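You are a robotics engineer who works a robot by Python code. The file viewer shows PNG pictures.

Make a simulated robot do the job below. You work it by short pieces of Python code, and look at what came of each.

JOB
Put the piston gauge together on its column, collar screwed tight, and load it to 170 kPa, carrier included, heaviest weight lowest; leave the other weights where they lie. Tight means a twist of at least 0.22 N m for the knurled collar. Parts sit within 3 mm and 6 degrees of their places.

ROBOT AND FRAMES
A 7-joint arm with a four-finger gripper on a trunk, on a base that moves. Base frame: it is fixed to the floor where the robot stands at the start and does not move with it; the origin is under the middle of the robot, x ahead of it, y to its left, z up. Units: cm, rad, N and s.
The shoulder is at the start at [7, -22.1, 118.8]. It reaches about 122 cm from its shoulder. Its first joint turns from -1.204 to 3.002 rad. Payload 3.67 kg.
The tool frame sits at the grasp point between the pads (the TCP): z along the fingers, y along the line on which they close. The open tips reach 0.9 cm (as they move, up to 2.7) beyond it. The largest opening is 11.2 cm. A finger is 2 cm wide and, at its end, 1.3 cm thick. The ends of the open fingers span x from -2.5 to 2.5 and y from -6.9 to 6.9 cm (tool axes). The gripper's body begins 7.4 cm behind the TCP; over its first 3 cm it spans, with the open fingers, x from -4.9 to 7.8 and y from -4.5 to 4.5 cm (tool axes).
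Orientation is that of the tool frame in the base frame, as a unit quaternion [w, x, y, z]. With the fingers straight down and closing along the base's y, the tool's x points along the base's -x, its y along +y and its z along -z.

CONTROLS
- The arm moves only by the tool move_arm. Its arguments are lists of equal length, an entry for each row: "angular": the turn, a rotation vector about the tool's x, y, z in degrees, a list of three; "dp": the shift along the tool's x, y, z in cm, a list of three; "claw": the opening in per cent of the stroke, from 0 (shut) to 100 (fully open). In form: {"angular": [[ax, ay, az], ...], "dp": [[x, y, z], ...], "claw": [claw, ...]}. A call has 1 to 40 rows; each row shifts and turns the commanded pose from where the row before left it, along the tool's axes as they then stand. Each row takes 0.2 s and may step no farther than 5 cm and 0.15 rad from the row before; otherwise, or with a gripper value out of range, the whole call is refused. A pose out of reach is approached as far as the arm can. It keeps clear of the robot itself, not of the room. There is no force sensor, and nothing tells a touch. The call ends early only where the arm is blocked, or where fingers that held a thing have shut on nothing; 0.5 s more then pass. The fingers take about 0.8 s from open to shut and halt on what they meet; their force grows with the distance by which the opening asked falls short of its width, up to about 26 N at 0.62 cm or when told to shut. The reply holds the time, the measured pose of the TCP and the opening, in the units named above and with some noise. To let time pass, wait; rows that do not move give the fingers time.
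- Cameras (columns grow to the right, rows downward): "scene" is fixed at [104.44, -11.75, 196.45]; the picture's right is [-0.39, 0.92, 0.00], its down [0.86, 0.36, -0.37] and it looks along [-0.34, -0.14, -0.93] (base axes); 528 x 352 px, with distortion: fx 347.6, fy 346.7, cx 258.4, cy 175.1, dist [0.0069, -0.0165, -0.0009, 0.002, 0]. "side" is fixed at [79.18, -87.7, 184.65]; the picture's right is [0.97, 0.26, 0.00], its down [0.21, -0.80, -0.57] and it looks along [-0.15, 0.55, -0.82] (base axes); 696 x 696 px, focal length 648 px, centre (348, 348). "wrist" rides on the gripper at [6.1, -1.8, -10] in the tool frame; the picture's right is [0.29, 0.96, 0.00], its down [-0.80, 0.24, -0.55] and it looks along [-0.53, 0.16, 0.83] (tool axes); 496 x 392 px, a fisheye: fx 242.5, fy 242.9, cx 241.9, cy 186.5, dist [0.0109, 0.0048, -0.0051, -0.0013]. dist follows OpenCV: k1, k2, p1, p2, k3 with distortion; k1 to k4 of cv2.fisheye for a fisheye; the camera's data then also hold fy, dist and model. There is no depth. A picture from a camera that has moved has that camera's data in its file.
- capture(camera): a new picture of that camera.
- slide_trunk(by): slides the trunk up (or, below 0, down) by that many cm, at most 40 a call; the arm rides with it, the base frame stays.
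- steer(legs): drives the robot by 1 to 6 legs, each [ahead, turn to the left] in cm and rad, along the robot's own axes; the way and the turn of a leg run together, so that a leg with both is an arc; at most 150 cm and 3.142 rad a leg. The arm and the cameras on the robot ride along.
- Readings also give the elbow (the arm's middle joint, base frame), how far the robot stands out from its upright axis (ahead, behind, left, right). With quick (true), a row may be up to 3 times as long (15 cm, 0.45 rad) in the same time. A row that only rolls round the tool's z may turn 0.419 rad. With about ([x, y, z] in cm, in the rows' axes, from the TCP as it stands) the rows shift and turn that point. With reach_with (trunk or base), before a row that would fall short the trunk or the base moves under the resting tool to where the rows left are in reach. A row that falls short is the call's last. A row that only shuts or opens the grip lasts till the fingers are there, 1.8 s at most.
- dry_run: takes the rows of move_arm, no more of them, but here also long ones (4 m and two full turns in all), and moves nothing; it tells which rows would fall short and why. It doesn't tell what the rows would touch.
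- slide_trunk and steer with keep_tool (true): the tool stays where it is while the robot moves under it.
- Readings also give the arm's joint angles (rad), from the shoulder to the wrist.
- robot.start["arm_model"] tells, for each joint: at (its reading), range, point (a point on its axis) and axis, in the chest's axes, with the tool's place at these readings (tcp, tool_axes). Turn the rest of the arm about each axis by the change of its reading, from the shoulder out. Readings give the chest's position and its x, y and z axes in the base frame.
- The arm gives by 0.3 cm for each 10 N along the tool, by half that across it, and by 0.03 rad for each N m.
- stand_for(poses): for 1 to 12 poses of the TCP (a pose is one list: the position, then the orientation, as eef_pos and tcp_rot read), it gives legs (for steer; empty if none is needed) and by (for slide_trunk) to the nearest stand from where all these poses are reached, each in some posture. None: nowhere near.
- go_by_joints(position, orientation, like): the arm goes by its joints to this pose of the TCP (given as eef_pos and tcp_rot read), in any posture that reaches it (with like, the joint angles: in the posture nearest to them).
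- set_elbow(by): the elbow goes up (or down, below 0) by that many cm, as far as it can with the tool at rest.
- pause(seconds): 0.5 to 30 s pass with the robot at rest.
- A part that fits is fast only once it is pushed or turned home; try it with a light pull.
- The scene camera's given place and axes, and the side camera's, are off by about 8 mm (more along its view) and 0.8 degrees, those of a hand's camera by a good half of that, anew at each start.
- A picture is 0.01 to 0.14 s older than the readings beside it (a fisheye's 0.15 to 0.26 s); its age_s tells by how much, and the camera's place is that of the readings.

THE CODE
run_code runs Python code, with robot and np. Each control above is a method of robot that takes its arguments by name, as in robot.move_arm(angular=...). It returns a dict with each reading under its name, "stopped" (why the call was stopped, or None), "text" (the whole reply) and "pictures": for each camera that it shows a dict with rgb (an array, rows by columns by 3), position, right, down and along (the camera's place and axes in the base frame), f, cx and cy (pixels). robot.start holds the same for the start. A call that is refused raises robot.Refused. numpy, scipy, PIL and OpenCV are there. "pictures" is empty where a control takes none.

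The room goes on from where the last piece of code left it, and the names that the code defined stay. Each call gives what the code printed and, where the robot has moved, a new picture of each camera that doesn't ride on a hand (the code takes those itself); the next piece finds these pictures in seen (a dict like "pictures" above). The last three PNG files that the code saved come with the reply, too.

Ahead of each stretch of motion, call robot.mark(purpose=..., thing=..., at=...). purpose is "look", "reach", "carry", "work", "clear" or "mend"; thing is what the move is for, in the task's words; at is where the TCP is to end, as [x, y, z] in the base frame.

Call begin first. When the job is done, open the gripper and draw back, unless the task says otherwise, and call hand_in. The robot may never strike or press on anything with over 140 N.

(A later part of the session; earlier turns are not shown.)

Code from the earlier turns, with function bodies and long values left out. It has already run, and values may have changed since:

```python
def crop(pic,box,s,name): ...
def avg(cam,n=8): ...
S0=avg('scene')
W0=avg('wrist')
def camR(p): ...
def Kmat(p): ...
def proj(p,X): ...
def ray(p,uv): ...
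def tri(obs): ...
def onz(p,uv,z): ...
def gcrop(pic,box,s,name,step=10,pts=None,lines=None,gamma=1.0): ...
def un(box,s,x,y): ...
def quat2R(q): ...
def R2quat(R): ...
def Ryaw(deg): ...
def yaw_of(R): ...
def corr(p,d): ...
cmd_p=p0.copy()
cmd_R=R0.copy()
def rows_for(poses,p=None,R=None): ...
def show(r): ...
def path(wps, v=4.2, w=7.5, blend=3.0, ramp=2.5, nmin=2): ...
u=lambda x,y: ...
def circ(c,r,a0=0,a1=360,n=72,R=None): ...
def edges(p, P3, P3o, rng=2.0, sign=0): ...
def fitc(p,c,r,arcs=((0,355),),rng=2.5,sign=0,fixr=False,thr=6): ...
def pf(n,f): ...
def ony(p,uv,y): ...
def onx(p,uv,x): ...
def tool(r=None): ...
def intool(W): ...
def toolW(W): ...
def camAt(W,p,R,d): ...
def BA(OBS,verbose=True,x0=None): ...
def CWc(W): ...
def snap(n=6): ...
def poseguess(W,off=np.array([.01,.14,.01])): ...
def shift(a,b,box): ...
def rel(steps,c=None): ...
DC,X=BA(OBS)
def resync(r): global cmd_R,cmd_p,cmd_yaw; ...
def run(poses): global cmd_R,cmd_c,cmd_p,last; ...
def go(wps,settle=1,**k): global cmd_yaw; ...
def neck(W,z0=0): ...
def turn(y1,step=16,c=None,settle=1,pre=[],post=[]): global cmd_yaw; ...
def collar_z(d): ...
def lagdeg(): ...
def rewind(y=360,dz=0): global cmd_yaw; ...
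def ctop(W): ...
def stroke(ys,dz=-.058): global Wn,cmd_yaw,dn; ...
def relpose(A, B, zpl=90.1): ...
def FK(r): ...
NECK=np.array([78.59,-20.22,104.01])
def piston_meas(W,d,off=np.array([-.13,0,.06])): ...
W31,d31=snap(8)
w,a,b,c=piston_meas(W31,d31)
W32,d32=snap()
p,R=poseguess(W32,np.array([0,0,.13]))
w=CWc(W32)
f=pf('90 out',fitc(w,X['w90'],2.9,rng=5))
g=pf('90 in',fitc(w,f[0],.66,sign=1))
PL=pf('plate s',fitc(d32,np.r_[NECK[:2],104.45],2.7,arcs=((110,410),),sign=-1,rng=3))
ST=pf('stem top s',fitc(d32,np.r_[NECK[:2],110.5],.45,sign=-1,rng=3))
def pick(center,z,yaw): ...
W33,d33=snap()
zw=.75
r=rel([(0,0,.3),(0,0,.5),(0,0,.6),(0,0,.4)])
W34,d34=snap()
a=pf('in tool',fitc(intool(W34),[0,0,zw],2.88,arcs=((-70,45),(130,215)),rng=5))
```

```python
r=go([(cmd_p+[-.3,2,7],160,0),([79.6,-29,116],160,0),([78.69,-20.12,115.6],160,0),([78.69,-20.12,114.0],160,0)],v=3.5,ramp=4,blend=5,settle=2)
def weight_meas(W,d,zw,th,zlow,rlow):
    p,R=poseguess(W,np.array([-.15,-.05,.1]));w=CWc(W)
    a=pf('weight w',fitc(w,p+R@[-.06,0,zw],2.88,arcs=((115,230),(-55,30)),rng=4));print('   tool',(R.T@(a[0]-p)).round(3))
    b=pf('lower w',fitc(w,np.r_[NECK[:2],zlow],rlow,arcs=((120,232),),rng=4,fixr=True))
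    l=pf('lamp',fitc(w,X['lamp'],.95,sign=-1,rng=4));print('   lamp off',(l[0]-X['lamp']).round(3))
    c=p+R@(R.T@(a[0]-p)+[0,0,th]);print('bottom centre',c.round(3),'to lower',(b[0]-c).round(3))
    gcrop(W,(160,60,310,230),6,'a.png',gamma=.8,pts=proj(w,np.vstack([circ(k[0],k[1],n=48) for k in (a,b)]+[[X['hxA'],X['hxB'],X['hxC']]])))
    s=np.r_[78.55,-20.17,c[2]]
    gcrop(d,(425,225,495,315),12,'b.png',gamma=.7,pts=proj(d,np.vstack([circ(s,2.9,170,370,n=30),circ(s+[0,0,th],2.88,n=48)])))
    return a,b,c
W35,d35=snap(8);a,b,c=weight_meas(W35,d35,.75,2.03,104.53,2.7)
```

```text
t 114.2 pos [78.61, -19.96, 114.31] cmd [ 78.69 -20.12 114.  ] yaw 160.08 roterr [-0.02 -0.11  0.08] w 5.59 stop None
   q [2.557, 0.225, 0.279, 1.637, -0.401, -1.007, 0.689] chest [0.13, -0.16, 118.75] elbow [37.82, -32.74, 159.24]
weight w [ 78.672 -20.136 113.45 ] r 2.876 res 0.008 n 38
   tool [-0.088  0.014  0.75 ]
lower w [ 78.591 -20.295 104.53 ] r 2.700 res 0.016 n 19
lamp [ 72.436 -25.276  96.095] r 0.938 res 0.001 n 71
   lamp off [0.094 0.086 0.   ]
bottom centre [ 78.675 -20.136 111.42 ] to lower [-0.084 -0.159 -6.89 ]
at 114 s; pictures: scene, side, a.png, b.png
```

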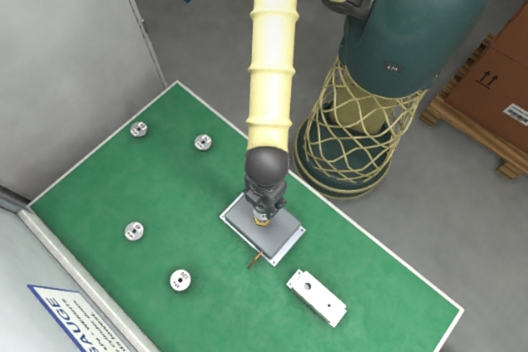

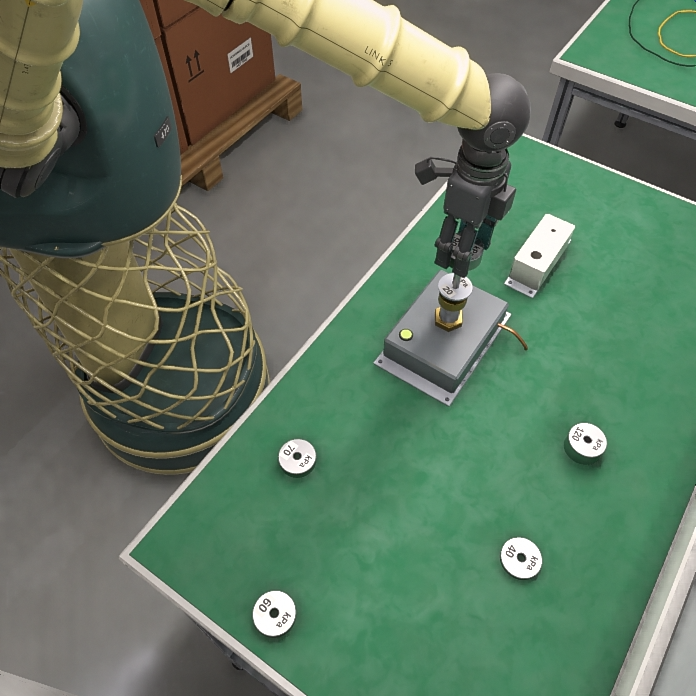

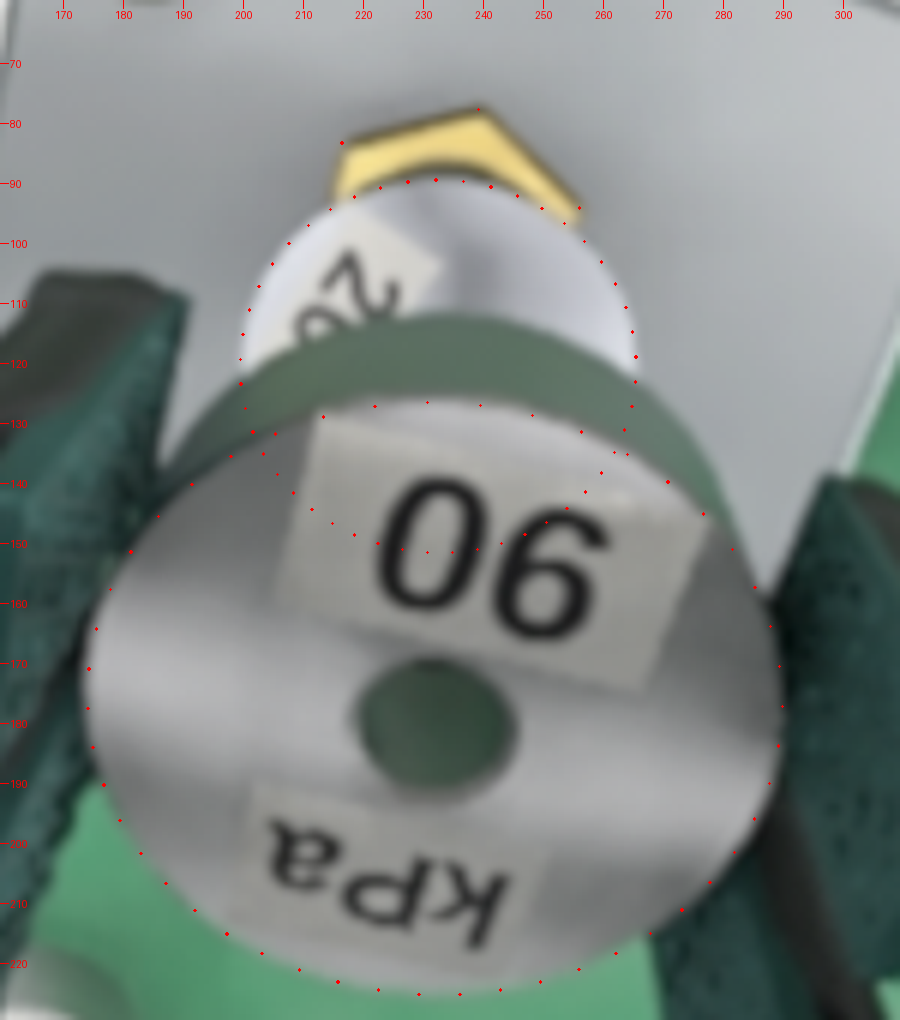

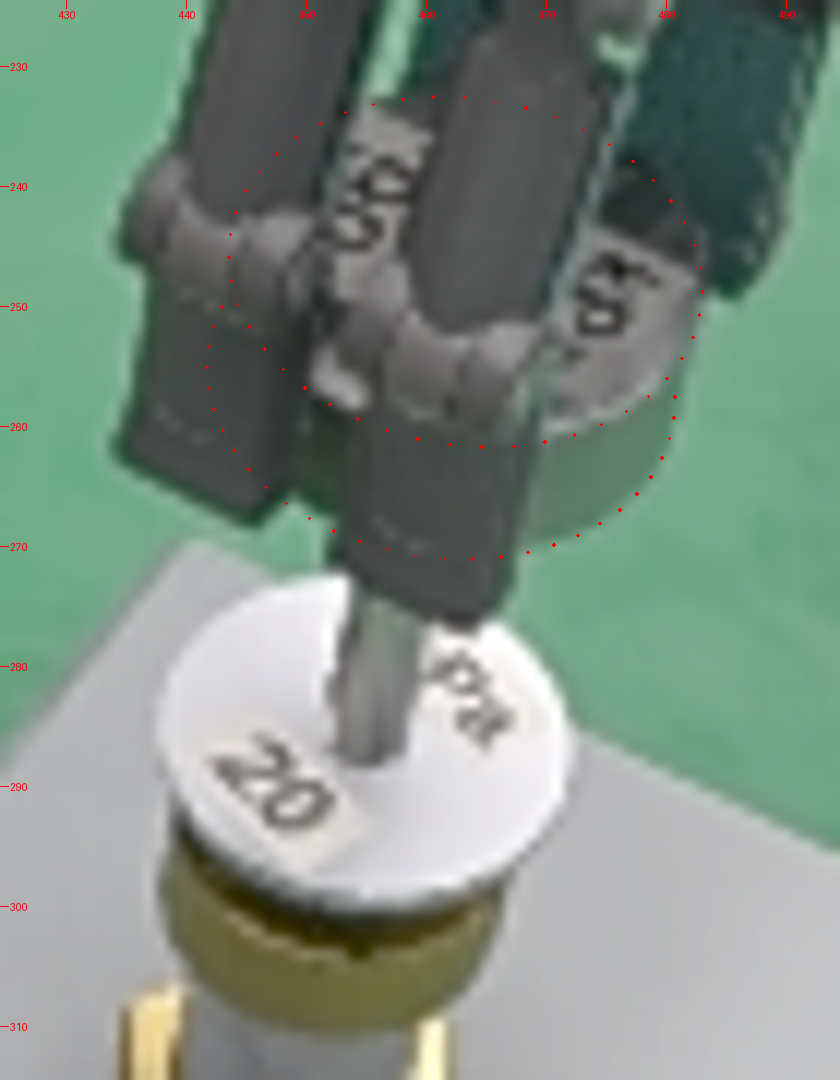

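```python
z0=cmd_p[2]
r=rel([(-.02,-.12,-.25),(0,0,-.35),(0,0,-.35),(0,0,-.45),(0,0,-.15)])
W36,d36=snap(4)
sh,v=shift(W35,W36,(205,125,275,215));print('in-grip shift',sh,v)
if r['eef_pos'][2]-cmd_p[2]<.38 and abs(sh).max()<.6 and not r['stopped']:
    r=rel([(0,0,-.5),(0,0,-1),(0,0,-1.2),(0,0,-1.2),(0,0,-.8),(0,0,-.45),(0,0,-.25),(0,0,0)])
    W36,d36=snap(6);print(shift(W35,W36,(205,125,275,160)))
gcrop(W36,(140,70,330,260),5,'a.png',gamma=.8)
s=np.r_[78.56,-20.19,104.53]
gcrop(d36,(420,235,495,330),11,'b.png',gamma=.7,pts=proj(d36,np.vstack([circ(s,2.9,170,370,n=30),circ(s+[0,0,2.03],2.88,n=48)])))
```

```text
t 115.4 pos [78.6, -20.14, 112.53] cmd [ 78.67 -20.24 112.45] yaw 160.08 roterr [ 0.11 -0.02  0.08] w 5.59 stop None
   q [2.541, 0.223, 0.271, 1.649, -0.405, -0.977, 0.691] chest [0.12, -0.15, 118.75] elbow [38.67, -32.95, 158.58]
in-grip shift [0. 0.] 0.9871677160263062
t 117.1 pos [78.68, -20.26, 107.48] cmd [ 78.67 -20.24 107.05] yaw 160.08 roterr [ 0.11 -0.02  0.08] w 5.59 stop None
   q [2.484, 0.218, 0.26, 1.674, -0.424, -0.895, 0.705] chest [0.06, -0.08, 118.74] elbow [40.88, -32.51, 156.83]
(array([ 0.   , -0.125]), 0.973273754119873)
at 117 s; pictures: scene, side, a.png, b.png
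```

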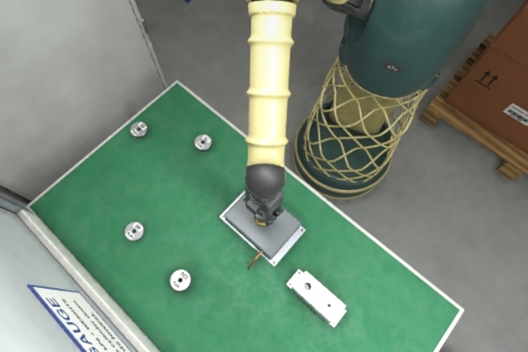

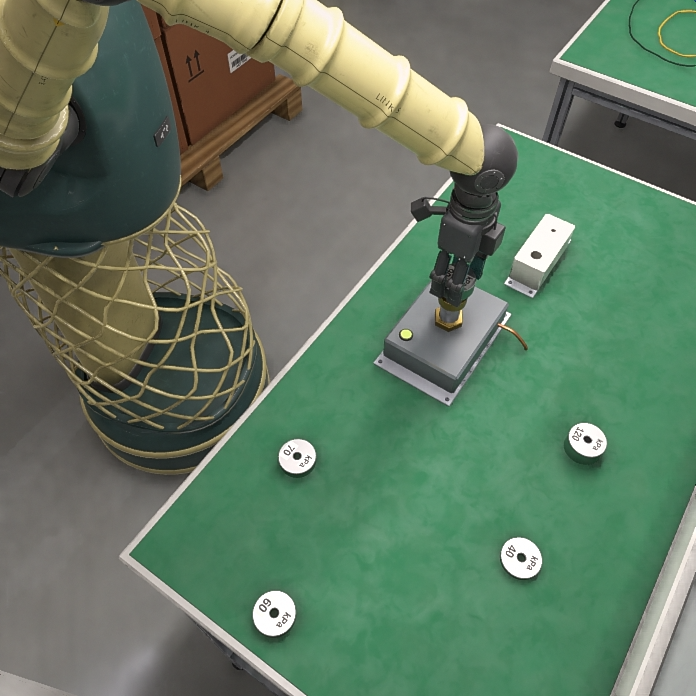

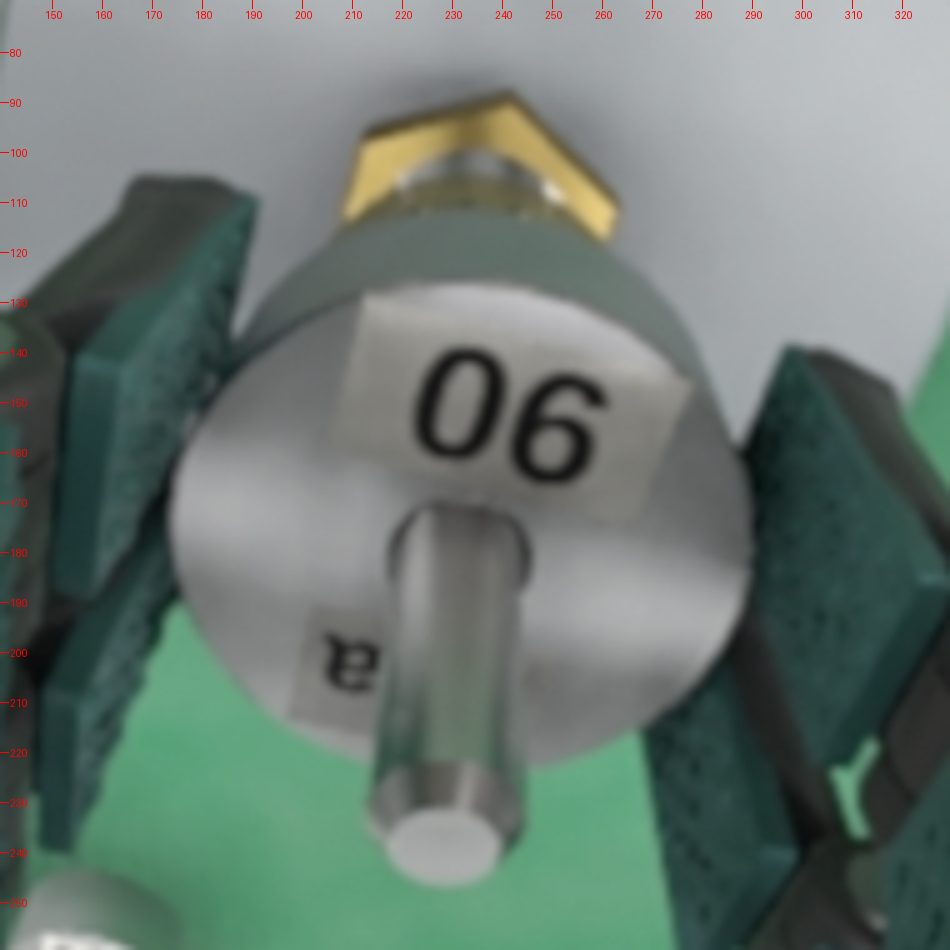

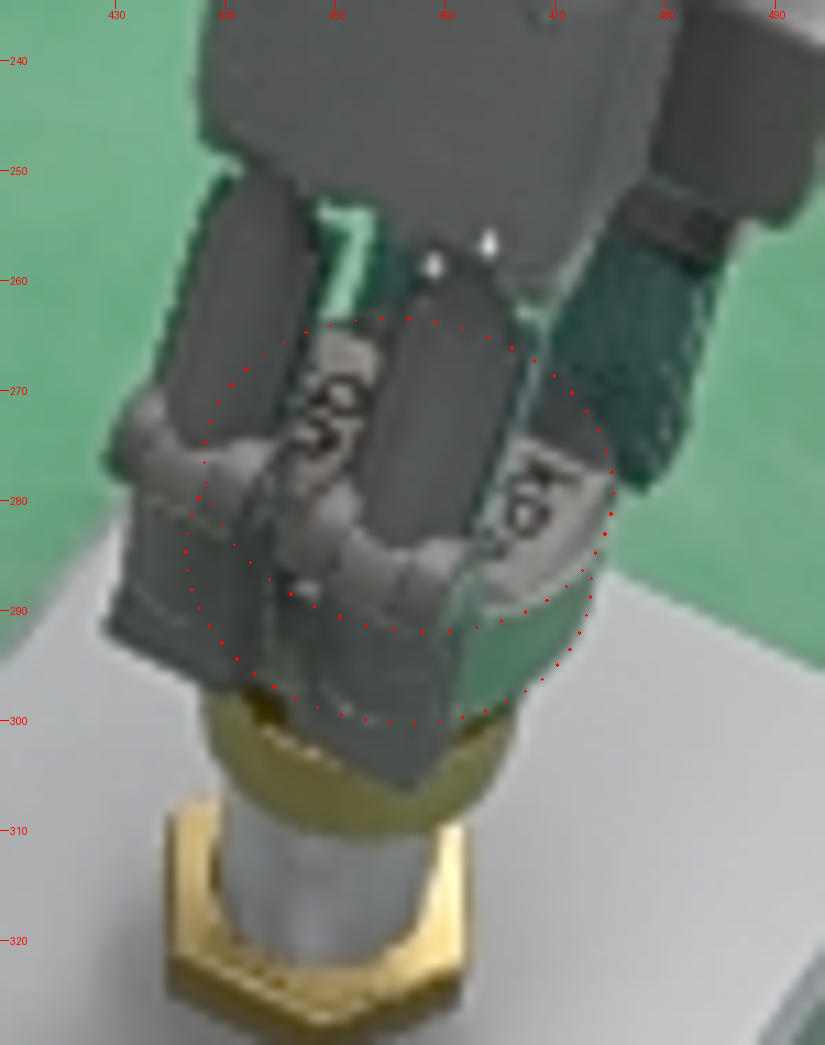

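```python
Sc=corr(S0,DC['scene']);w0=CWc(W0)
for uv in [(372,36),(350,80),(300,150),(255,225)]: print(onz(w0,un((0,0),2,*uv),0).round(0))
for uv in [(130,580),(0,710)]: print(onz(CWc(W32),u(*uv),0).round(0))
wp=[(cmd_p+[0,0,9.5],160,68),([75,-33,115],160,72),([65.3,-68.5,101],160,72),([64.6,-71.66,96],160,72)]
print(robot.dry_run(**rows_for(path(wp,blend=3)))['text'])
```

```text
[ 30. -90.   0.]
[ 42. -92.   0.]
[  63. -102.    0.]
[  86. -112.    0.]
[ 144. -204.    0.]
[ 192. -318.    0.]
every row is in reach
at 117 s; pictures: scene, side
```

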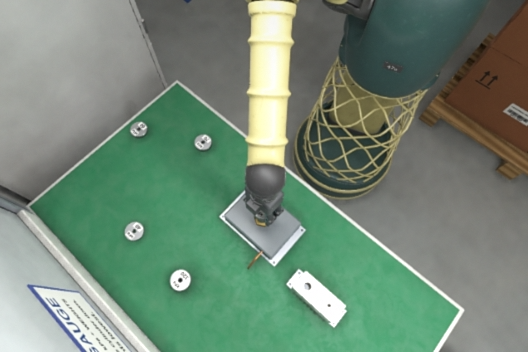

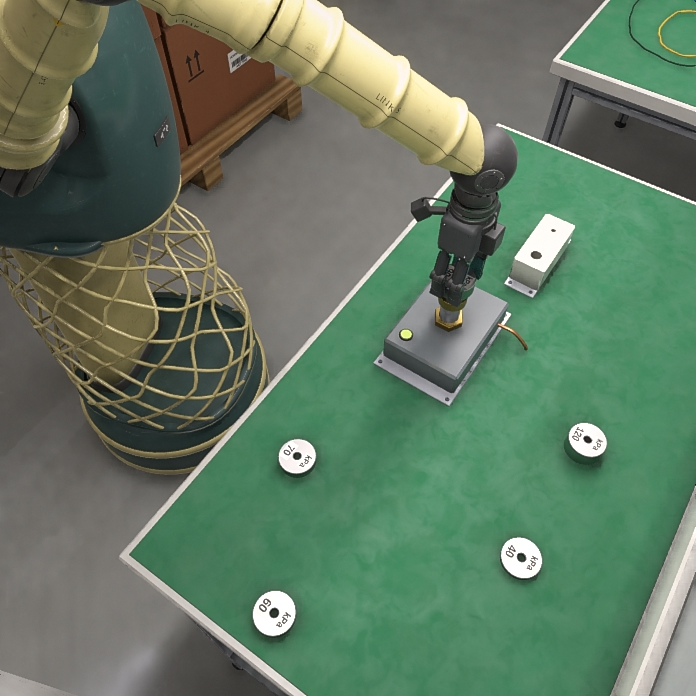

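```python
robot.mark(purpose='clear',thing='90 kPa weight',at=[78.56,-20.2,114.5])
r=rel([(0,0,0,65)])
robot.mark(purpose='reach',thing='60 kPa weight',at=[64.57,-71.71,92.75])
r=go(wp,blend=3,settle=2)
W37,d37=snap();p,R=poseguess(W37,np.array([0.03,0,.13]));w=CWc(W37)
gcrop(W37,(0,0,496,392),2,'a.png',step=20,pts=proj(w,list(X.values())))
f=pf('60 out',fitc(w,X['w60'],2.9,rng=5));print(R.T@(f[0]-p));g=pf('60 in',fitc(w,f[0],.66,sign=1));print(R.T@(g[0]-p))
P90=pf('90 s',fitc(d37,np.r_[NECK[:2],106.56],2.88,arcs=((110,410),),sign=-1,rng=3))
ST=pf('stem top s',fitc(d37,np.r_[NECK[:2],110.6],.45,sign=-1,rng=3))
gcrop(d37,(425,245,490,335),12,'b.png',gamma=.8,pts=proj(d37,np.vstack([circ(P90[0],P90[1],n=24),circ(ST[0],ST[1],n=9)])))
```

```text
t 117.8 pos [78.67, -20.26, 107.17] cmd [ 78.67 -20.24 107.05] yaw 160.08 roterr [ 0.11 -0.02  0.08] w 7.26 stop None
   q [2.48, 0.218, 0.26, 1.676, -0.426, -0.892, 0.705] chest [0.07, -0.08, 118.72] elbow [41.03, -32.57, 157.14]
t 122.2 pos [64.4, -71.69, 96.02] cmd [ 64.6  -71.66  96.  ] yaw 159.85 roterr [ 0.23 -0.04 -0.15] w 8.02 stop None
   q [2.632, 0.852, -0.229, 1.576, -0.749, -0.892, 0.164] chest [0.03, -0.08, 118.71] elbow [26.52, -61.82, 146.58]
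60 out [ 64.779 -71.805  91.369] r 2.943 res 0.015 n 71
[-0.28222711 -0.05331078  4.77387058]
60 in [ 64.773 -71.766  91.369] r 0.620 res 0.007 n 71
[-0.26313159 -0.01821236  4.77386524]
90 s [ 78.607 -19.989 106.56 ] r 2.898 res 0.018 n 60
stem top s [ 78.587 -20.187 110.6  ] r 0.435 res 0.018 n 71
at 122 s; pictures: scene, side, a.png, b.png
```

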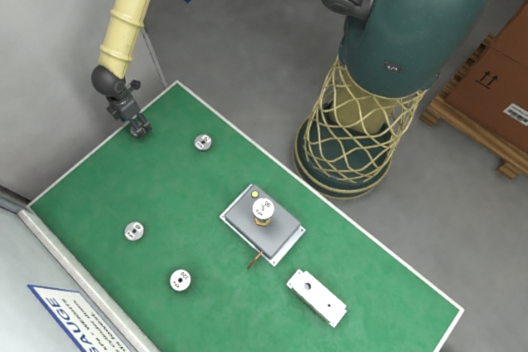

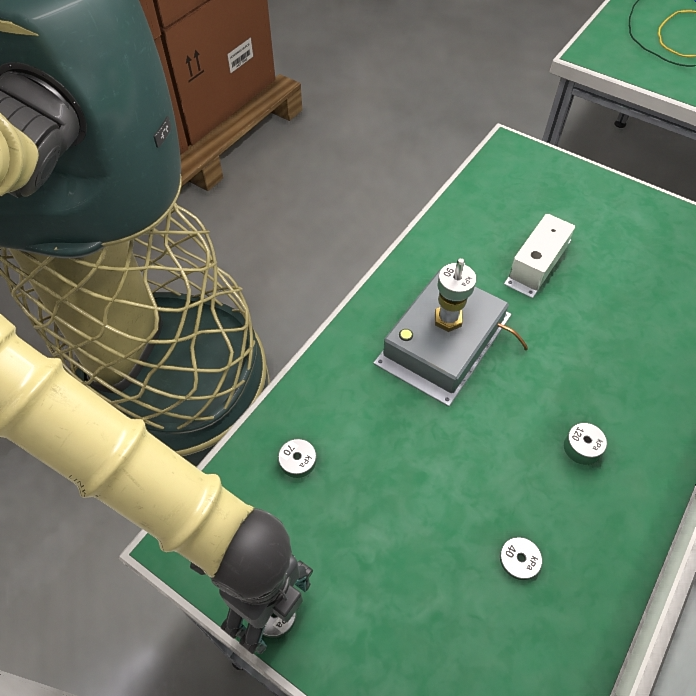

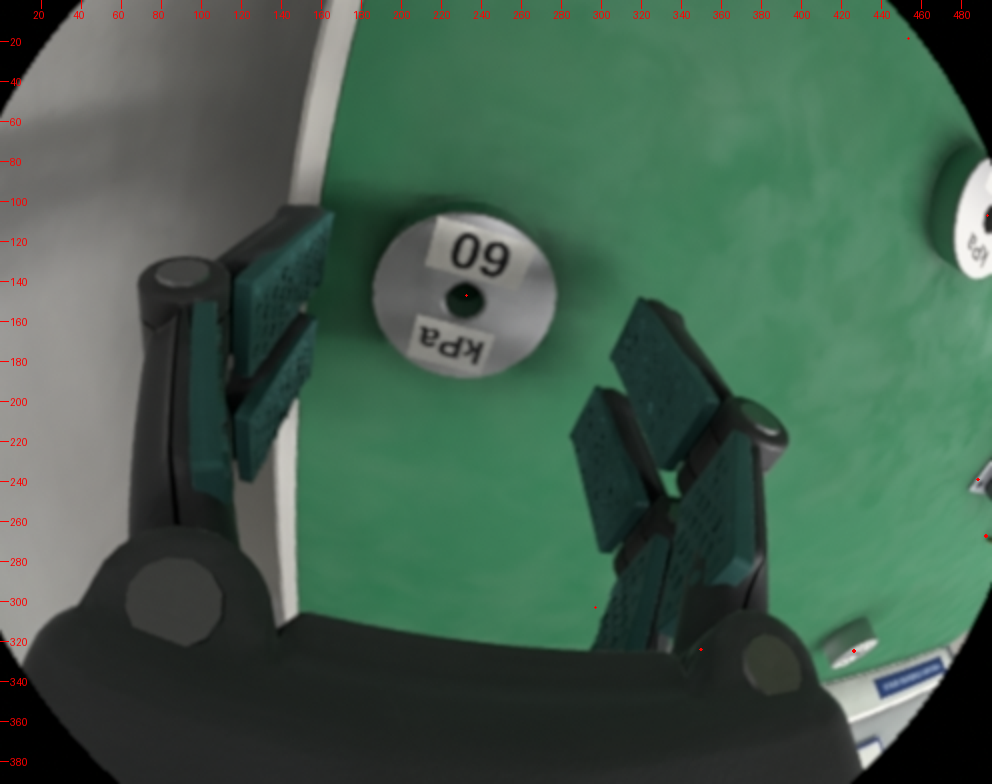

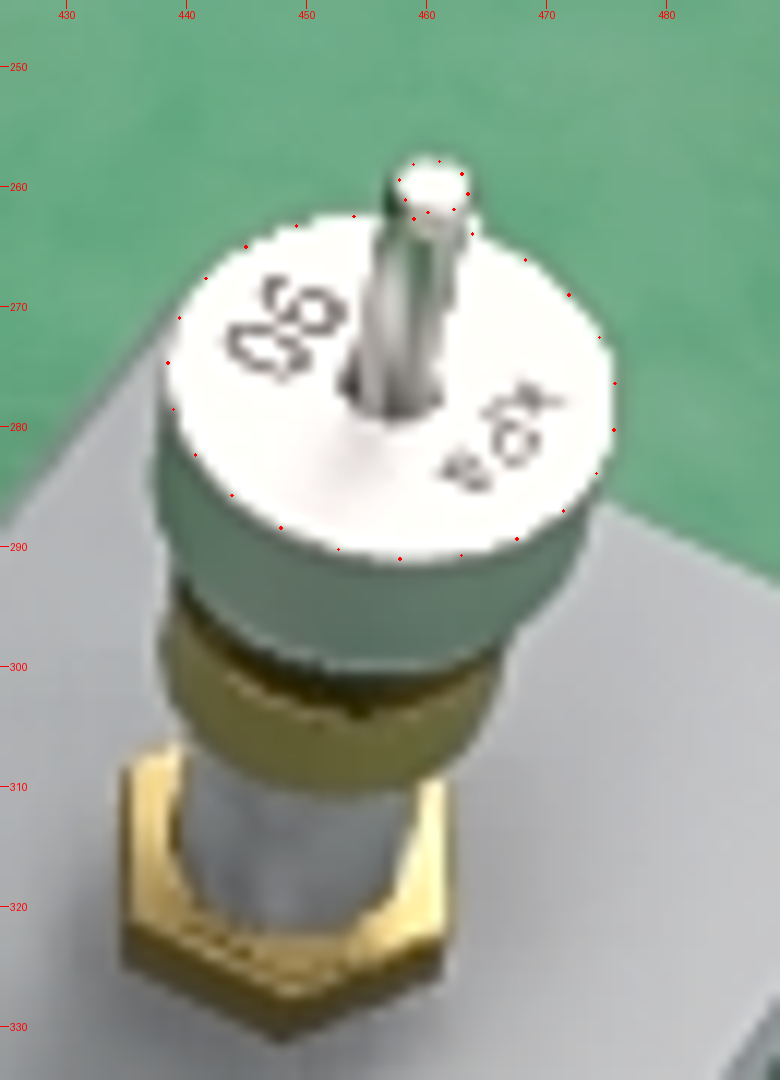

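```python
f=pf('60 out',fitc(w,onz(w,proj(w,f[0])[0],91.62),2.9,rng=3));print(R.T@(f[0]-p))
r=pick(f[0],92.72,160)
W38,d38=snap();zw=1.25
a=pf('in tool',fitc(intool(W38),[0,0,zw],2.88,arcs=((-70,45),(130,215)),rng=5));pf('hole',fitc(intool(W38),a[0],.66,sign=1))
robot.mark(purpose='carry',thing='60 kPa weight',at=[78.58,-20.2,109.5])
r=rel([(0,0,.3),(0,0,.5),(0,0,.6),(0,0,.4)])
W39,d39=snap()
a=pf('in tool',fitc(intool(W39),[0,0,zw],2.88,arcs=((-70,45),(130,215)),rng=5));pf('hole',fitc(intool(W39),a[0],.66,sign=1))
gcrop(W38,(140,80,330,250),5,'a.png',gamma=.7);gcrop(W39,(140,80,330,250),5,'b.png',gamma=.7)
```

```text
60 out [ 64.661 -71.789  91.62 ] r 2.889 res 0.015 n 71
[-0.16620573 -0.07814319  4.52258297]
t 124.7 pos [64.77, -71.79, 92.84] cmd [ 64.74 -71.77  92.72] yaw 159.96 roterr [-0.19 -0.43 -0.04] w 5.62 stop None
   q [2.58, 0.871, -0.209, 1.573, -0.768, -0.843, 0.175] chest [0.06, -0.11, 118.72] elbow [27.65, -62.48, 144.96]
in tool [ 0.122 -0.009  1.25 ] r 2.805 res 0.008 n 37
hole [ 0.169 -0.033  1.25 ] r 0.590 res 0.006 n 62
t 125.9 pos [64.79, -71.59, 94.56] cmd [ 64.74 -71.77  94.52] yaw 159.96 roterr [-0.08 -0.45 -0.04] w 5.62 stop None
   q [2.608, 0.859, -0.218, 1.576, -0.757, -0.866, 0.169] chest [0.06, -0.13, 118.72] elbow [27.02, -62.43, 145.51]
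in tool [ 0.122 -0.012  1.25 ] r 2.801 res 0.010 n 37
hole [0.159 0.02  1.25 ] r 0.631 res 0.017 n 69
at 126 s; pictures: scene, side, a.png, b.png
```

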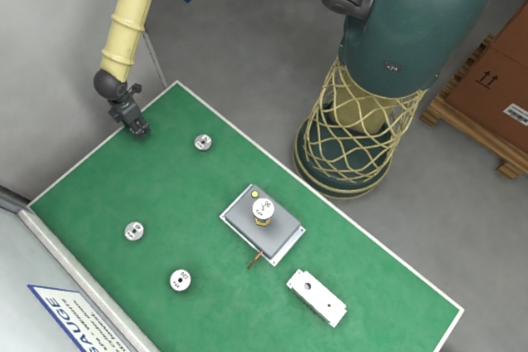

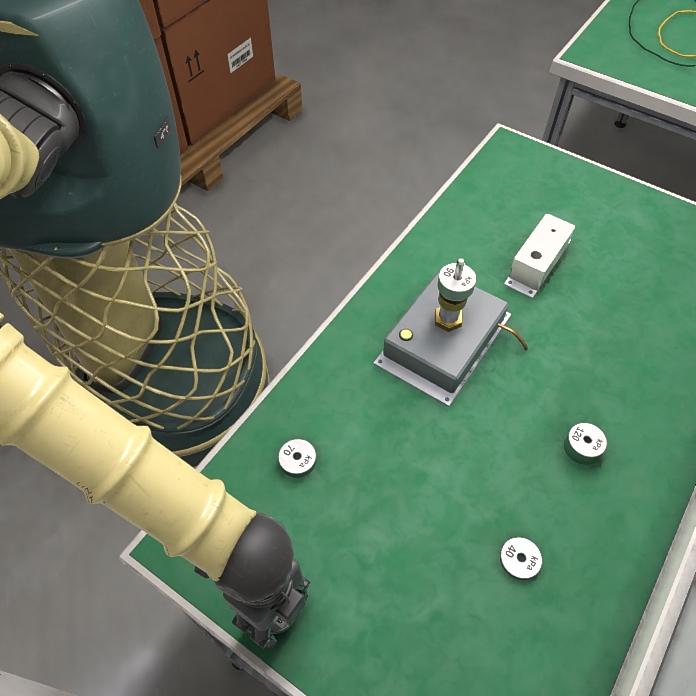

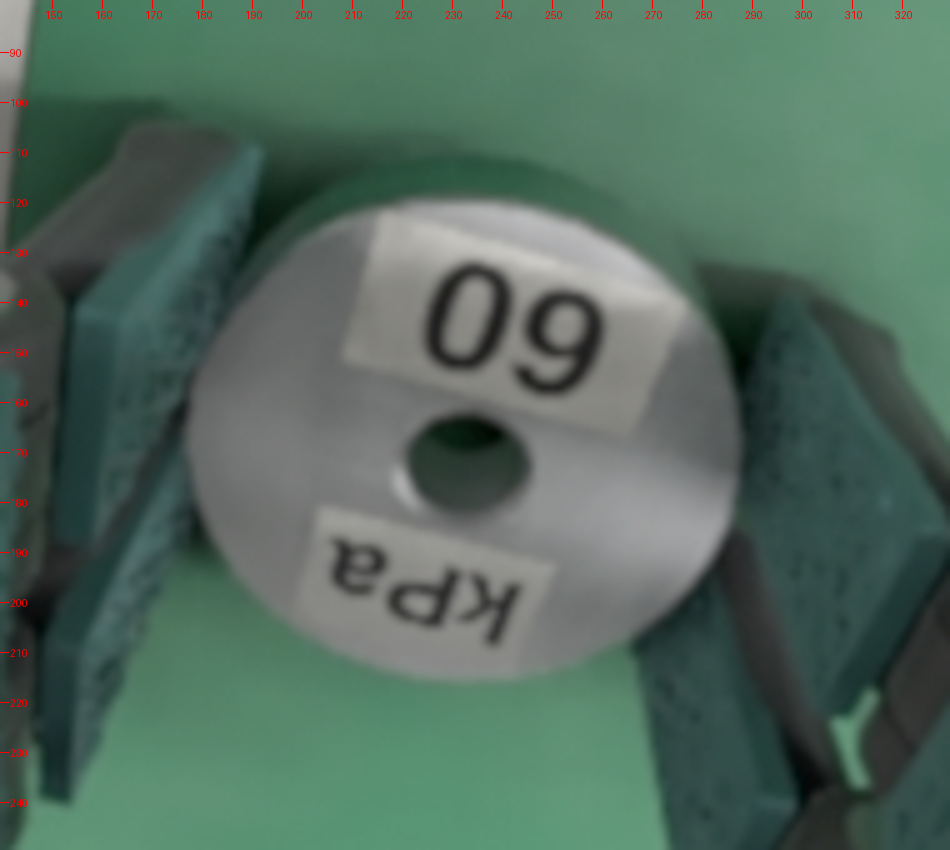

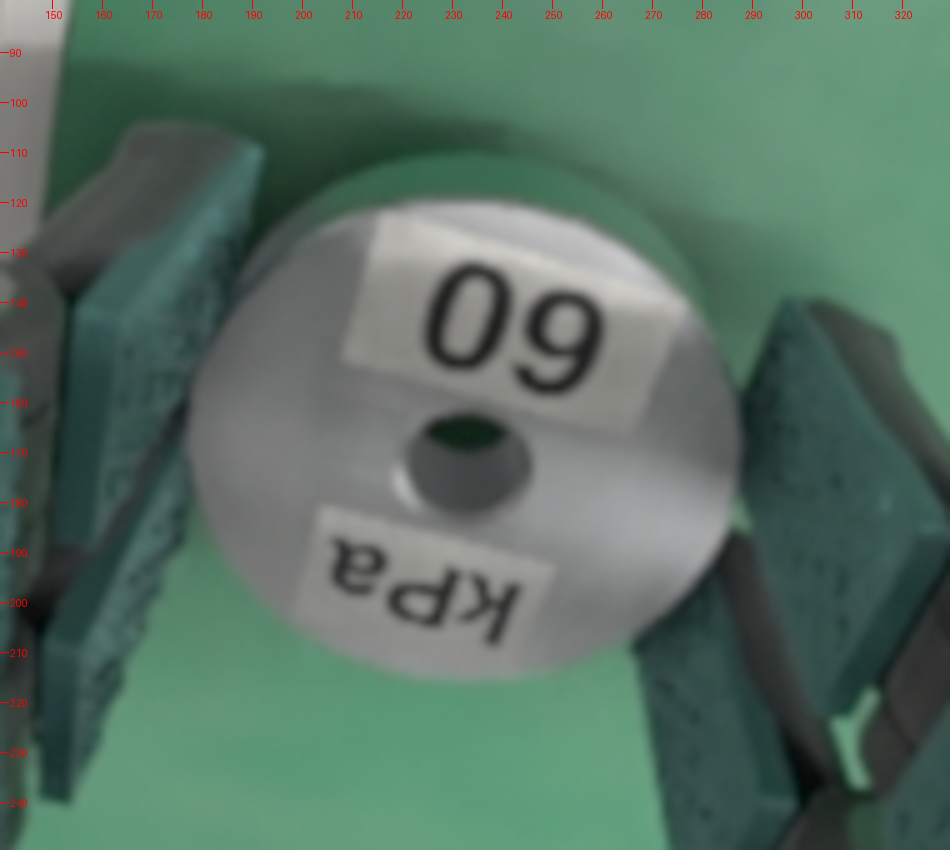

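```python
r=go([(cmd_p+[.6,2,7],160,0),([76.3,-29,116],160,0),([78.70,-20.22,115.6],160,0),([78.70,-20.22,114.05],160,0)],v=3.4,ramp=4,blend=5,settle=2)
W40,d40=snap(8);print(shift(W39,W40,(205,120,275,165)));a,b,c=weight_meas(W40,d40,1.5,1.46,106.75,2.88)
```

```text
t 131.0 pos [78.54, -20.19, 114.01] cmd [ 78.7  -20.22 114.05] yaw 159.96 roterr [ 0.07 -0.25 -0.04] w 5.62 stop None
   q [2.557, 0.229, 0.278, 1.644, -0.407, -1.0, 0.691] chest [0.14, -0.05, 118.69] elbow [37.96, -32.98, 159.2]
(array([ 0.   , -0.125]), 0.9002239108085632)
weight w [ 78.597 -20.19  112.644] r 2.871 res 0.008 n 39
   tool [-0.036  0.014  1.5  ]
lower w [ 78.82  -20.131 106.75 ] r 2.880 res 0.007 n 19
lamp [ 72.507 -25.183  96.095] r 0.949 res 0.000 n 71
   lamp off [0.165 0.179 0.   ]
bottom centre [ 78.6   -20.189 111.184] to lower [ 0.221  0.058 -4.434]
at 131 s; pictures: scene, side, a.png, b.png
```

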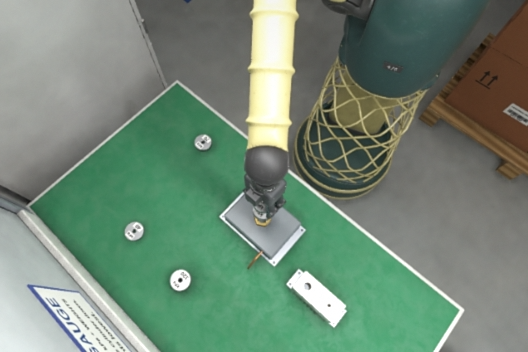

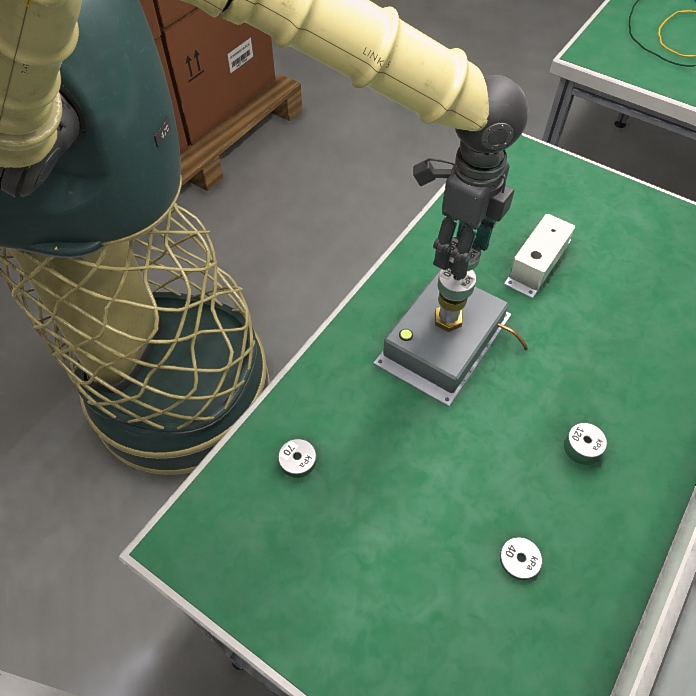

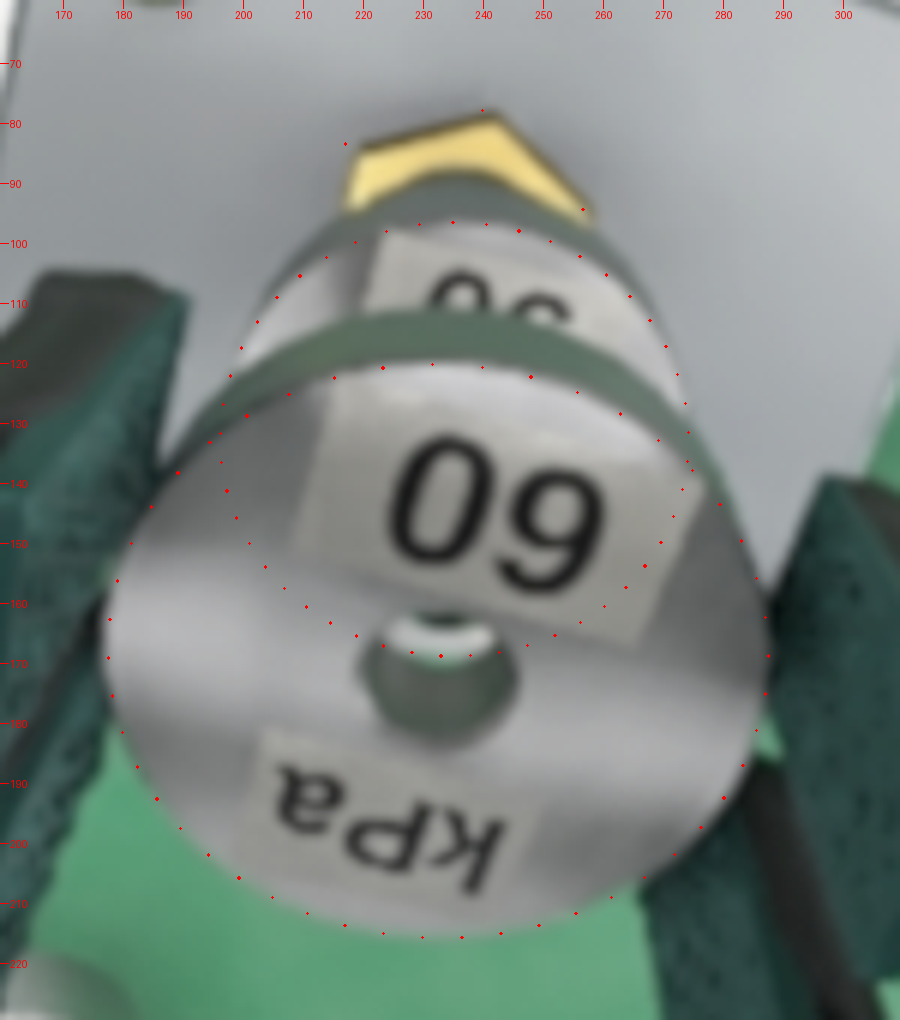

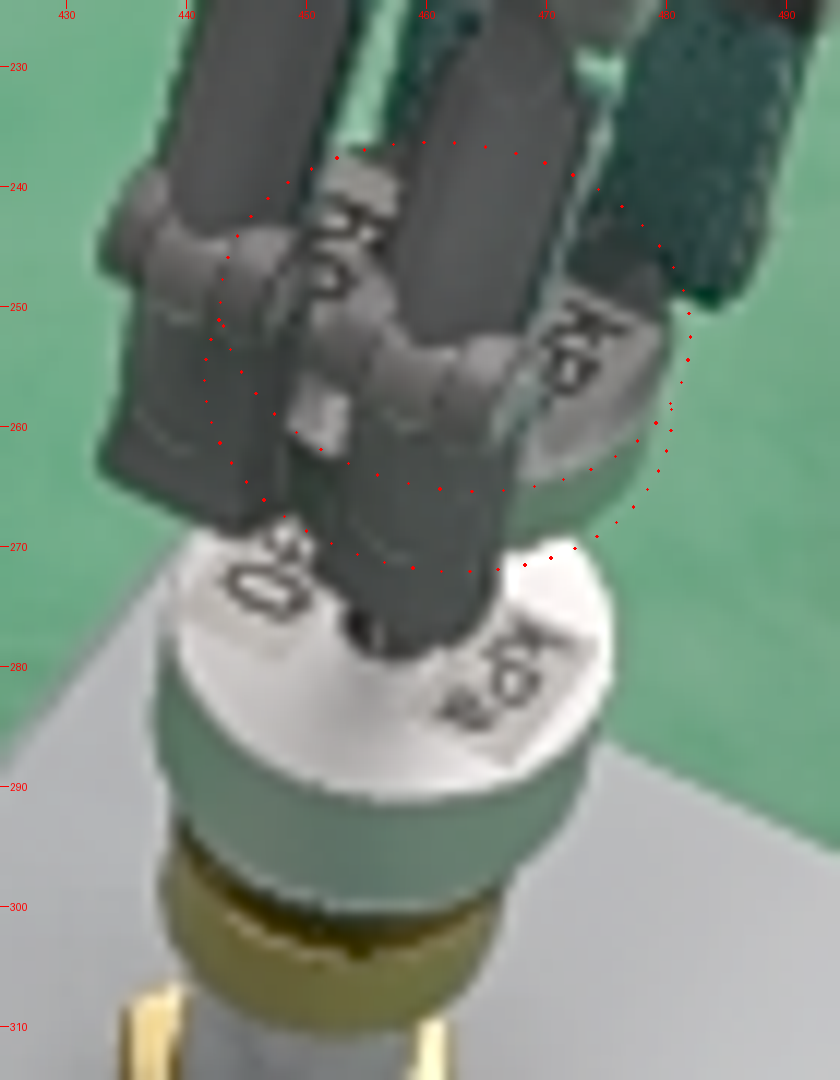

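```python
r=rel([(.23,.04,-.08),(0,0,-.22),(0,0,-.3),(0,0,-.35),(0,0,-.3)])
W41,d41=snap(4)
sh,v=shift(W40,W41,(205,120,275,160));print('in-grip shift',sh,v)
if r['eef_pos'][2]-cmd_p[2]<.33 and abs(sh).max()<.6 and not r['stopped']:
    r=rel([(0,0,-.5),(0,0,-.9),(0,0,-.9),(0,0,-.6),(0,0,-.25),(0,0,0)])
    W41,d41=snap(6);print(shift(W40,W41,(205,120,275,155)))
gcrop(W41,(140,70,330,260),5,'a.png',gamma=.8)
s=np.r_[78.59,-20.17,106.75]
gcrop(d41,(420,235,495,330),11,'b.png',gamma=.7,pts=proj(d41,np.vstack([circ(s,2.9,170,370,n=30),circ(s+[0,0,1.46],2.88,n=48)])))
```

```text
t 132.4 pos [78.77, -19.95, 112.74] cmd [ 78.93 -20.18 112.8 ] yaw 159.96 roterr [ 0.09 -0.13 -0.04] w 5.62 stop None
   q [2.541, 0.223, 0.274, 1.646, -0.408, -0.981, 0.693] chest [0.16, -0.09, 118.68] elbow [38.87, -32.76, 159.02]
in-grip shift [0. 0.] 0.9934624433517456
t 133.7 pos [78.76, -20.08, 109.9] cmd [ 78.93 -20.18 109.65] yaw 159.96 roterr [ 0.13  0.09 -0.04] w 5.62 stop None
   q [2.508, 0.216, 0.264, 1.656, -0.41, -0.941, 0.693] chest [-0.05, 0.0, 118.65] elbow [40.17, -32.44, 157.79]
(array([ 0.   , -0.125]), 0.9623416662216187)
at 134 s; pictures: scene, side, a.png, b.png
```

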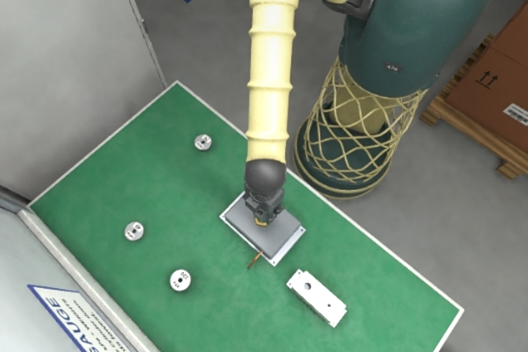

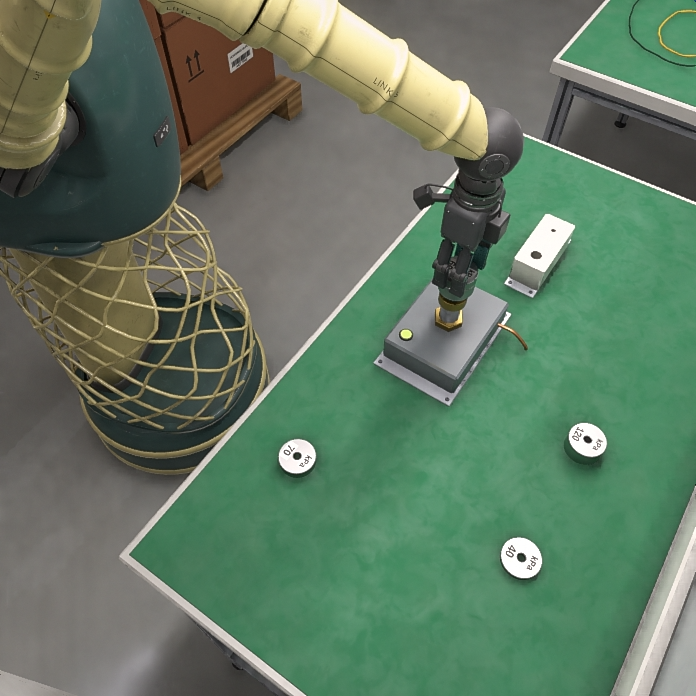

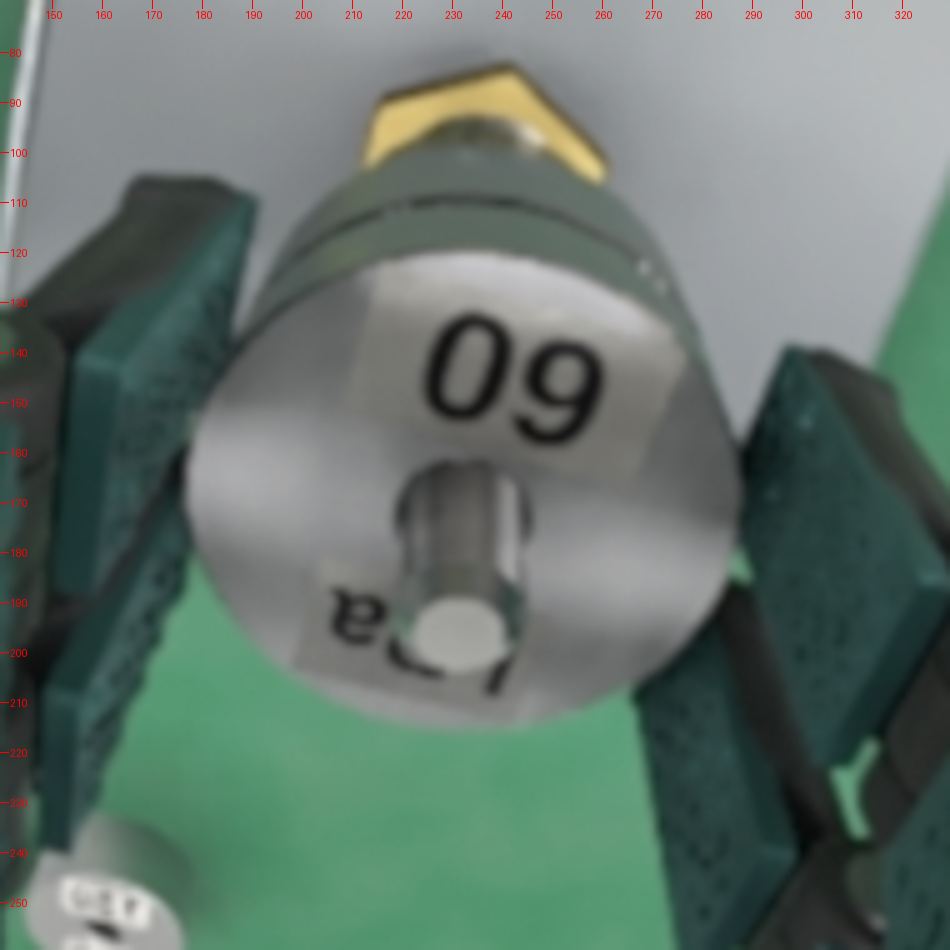

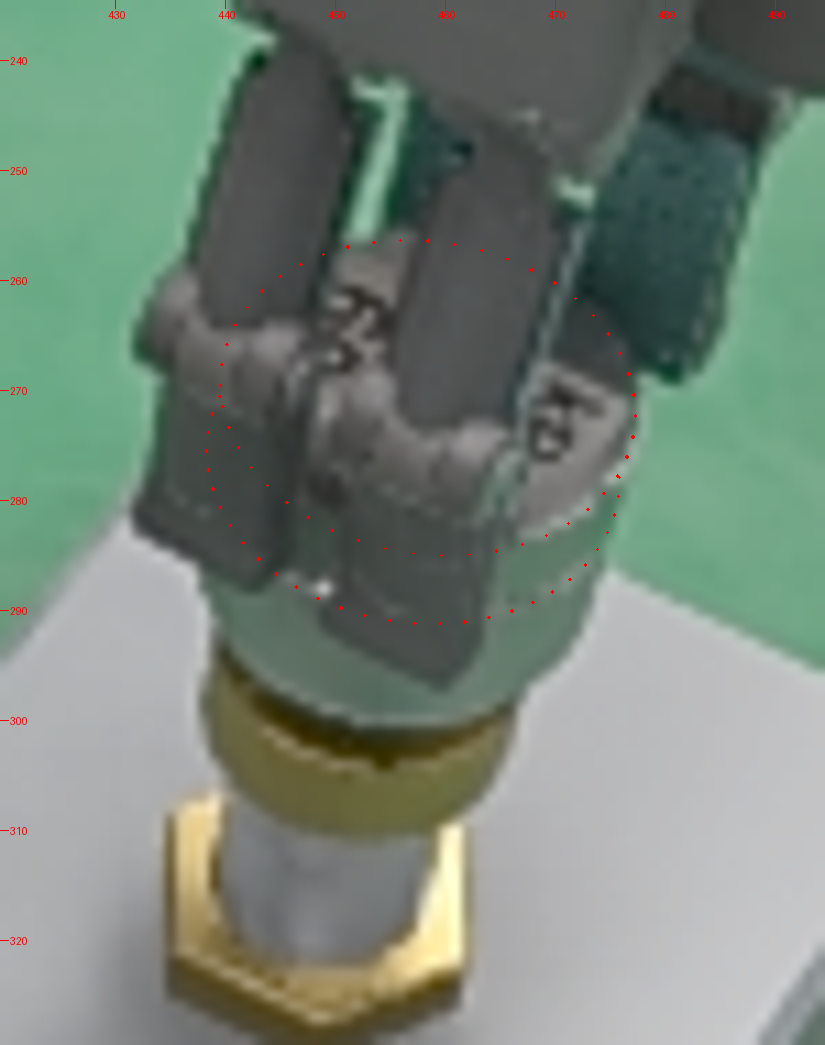

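```python
robot.mark(purpose='clear',thing='60 kPa weight',at=[66,-21,122])
r=rel([(0,0,0,65)])
r=go([(cmd_p+[0,0,8],160,90),([66,-21,122],160,100)],blend=4,settle=1)
W42,d42=snap(8);S42=avg('scene')
pf('60 s',fitc(d42,np.r_[NECK[:2],108.21],2.88,arcs=((110,410),),sign=-1,rng=3))
for n in ('w70','w40','w120'): k=fitc(d42,X[n],2.88,sign=-1,rng=3);print(n,(k[0]-X[n]).round(2))
gcrop(d42,(420,240,495,335),11,'a.png',gamma=.8)
gcrop(W42,(100,80,400,320),4,'b.png',step=20,gamma=.8)
```

```text
t 134.3 pos [78.76, -20.11, 109.9] cmd [ 78.93 -20.18 109.65] yaw 160.08 roterr [ 0.3  -0.29  0.08] w 7.27 stop None
   q [2.51, 0.218, 0.264, 1.66, -0.41, -0.93, 0.695] chest [-0.0, 0.02, 118.65] elbow [39.79, -32.55, 157.84]
t 136.4 pos [65.85, -20.84, 121.95] cmd [ 66. -21. 122.] yaw 160.08 roterr [ 0.07 -0.25  0.08] w 10.95 stop None
   q [2.84, 0.283, 0.262, 1.906, -0.4, -1.033, 0.738] chest [0.07, -0.02, 118.73] elbow [25.19, -35.67, 165.66]
60 s [ 78.594 -20.123 108.21 ] r 2.887 res 0.015 n 60
w70 [-0.02 -0.01  0.  ]
w40 [ 0. -0.  0.]
w120 [-0.  0.  0.]
at 136 s; pictures: scene, side, a.png, b.png
```

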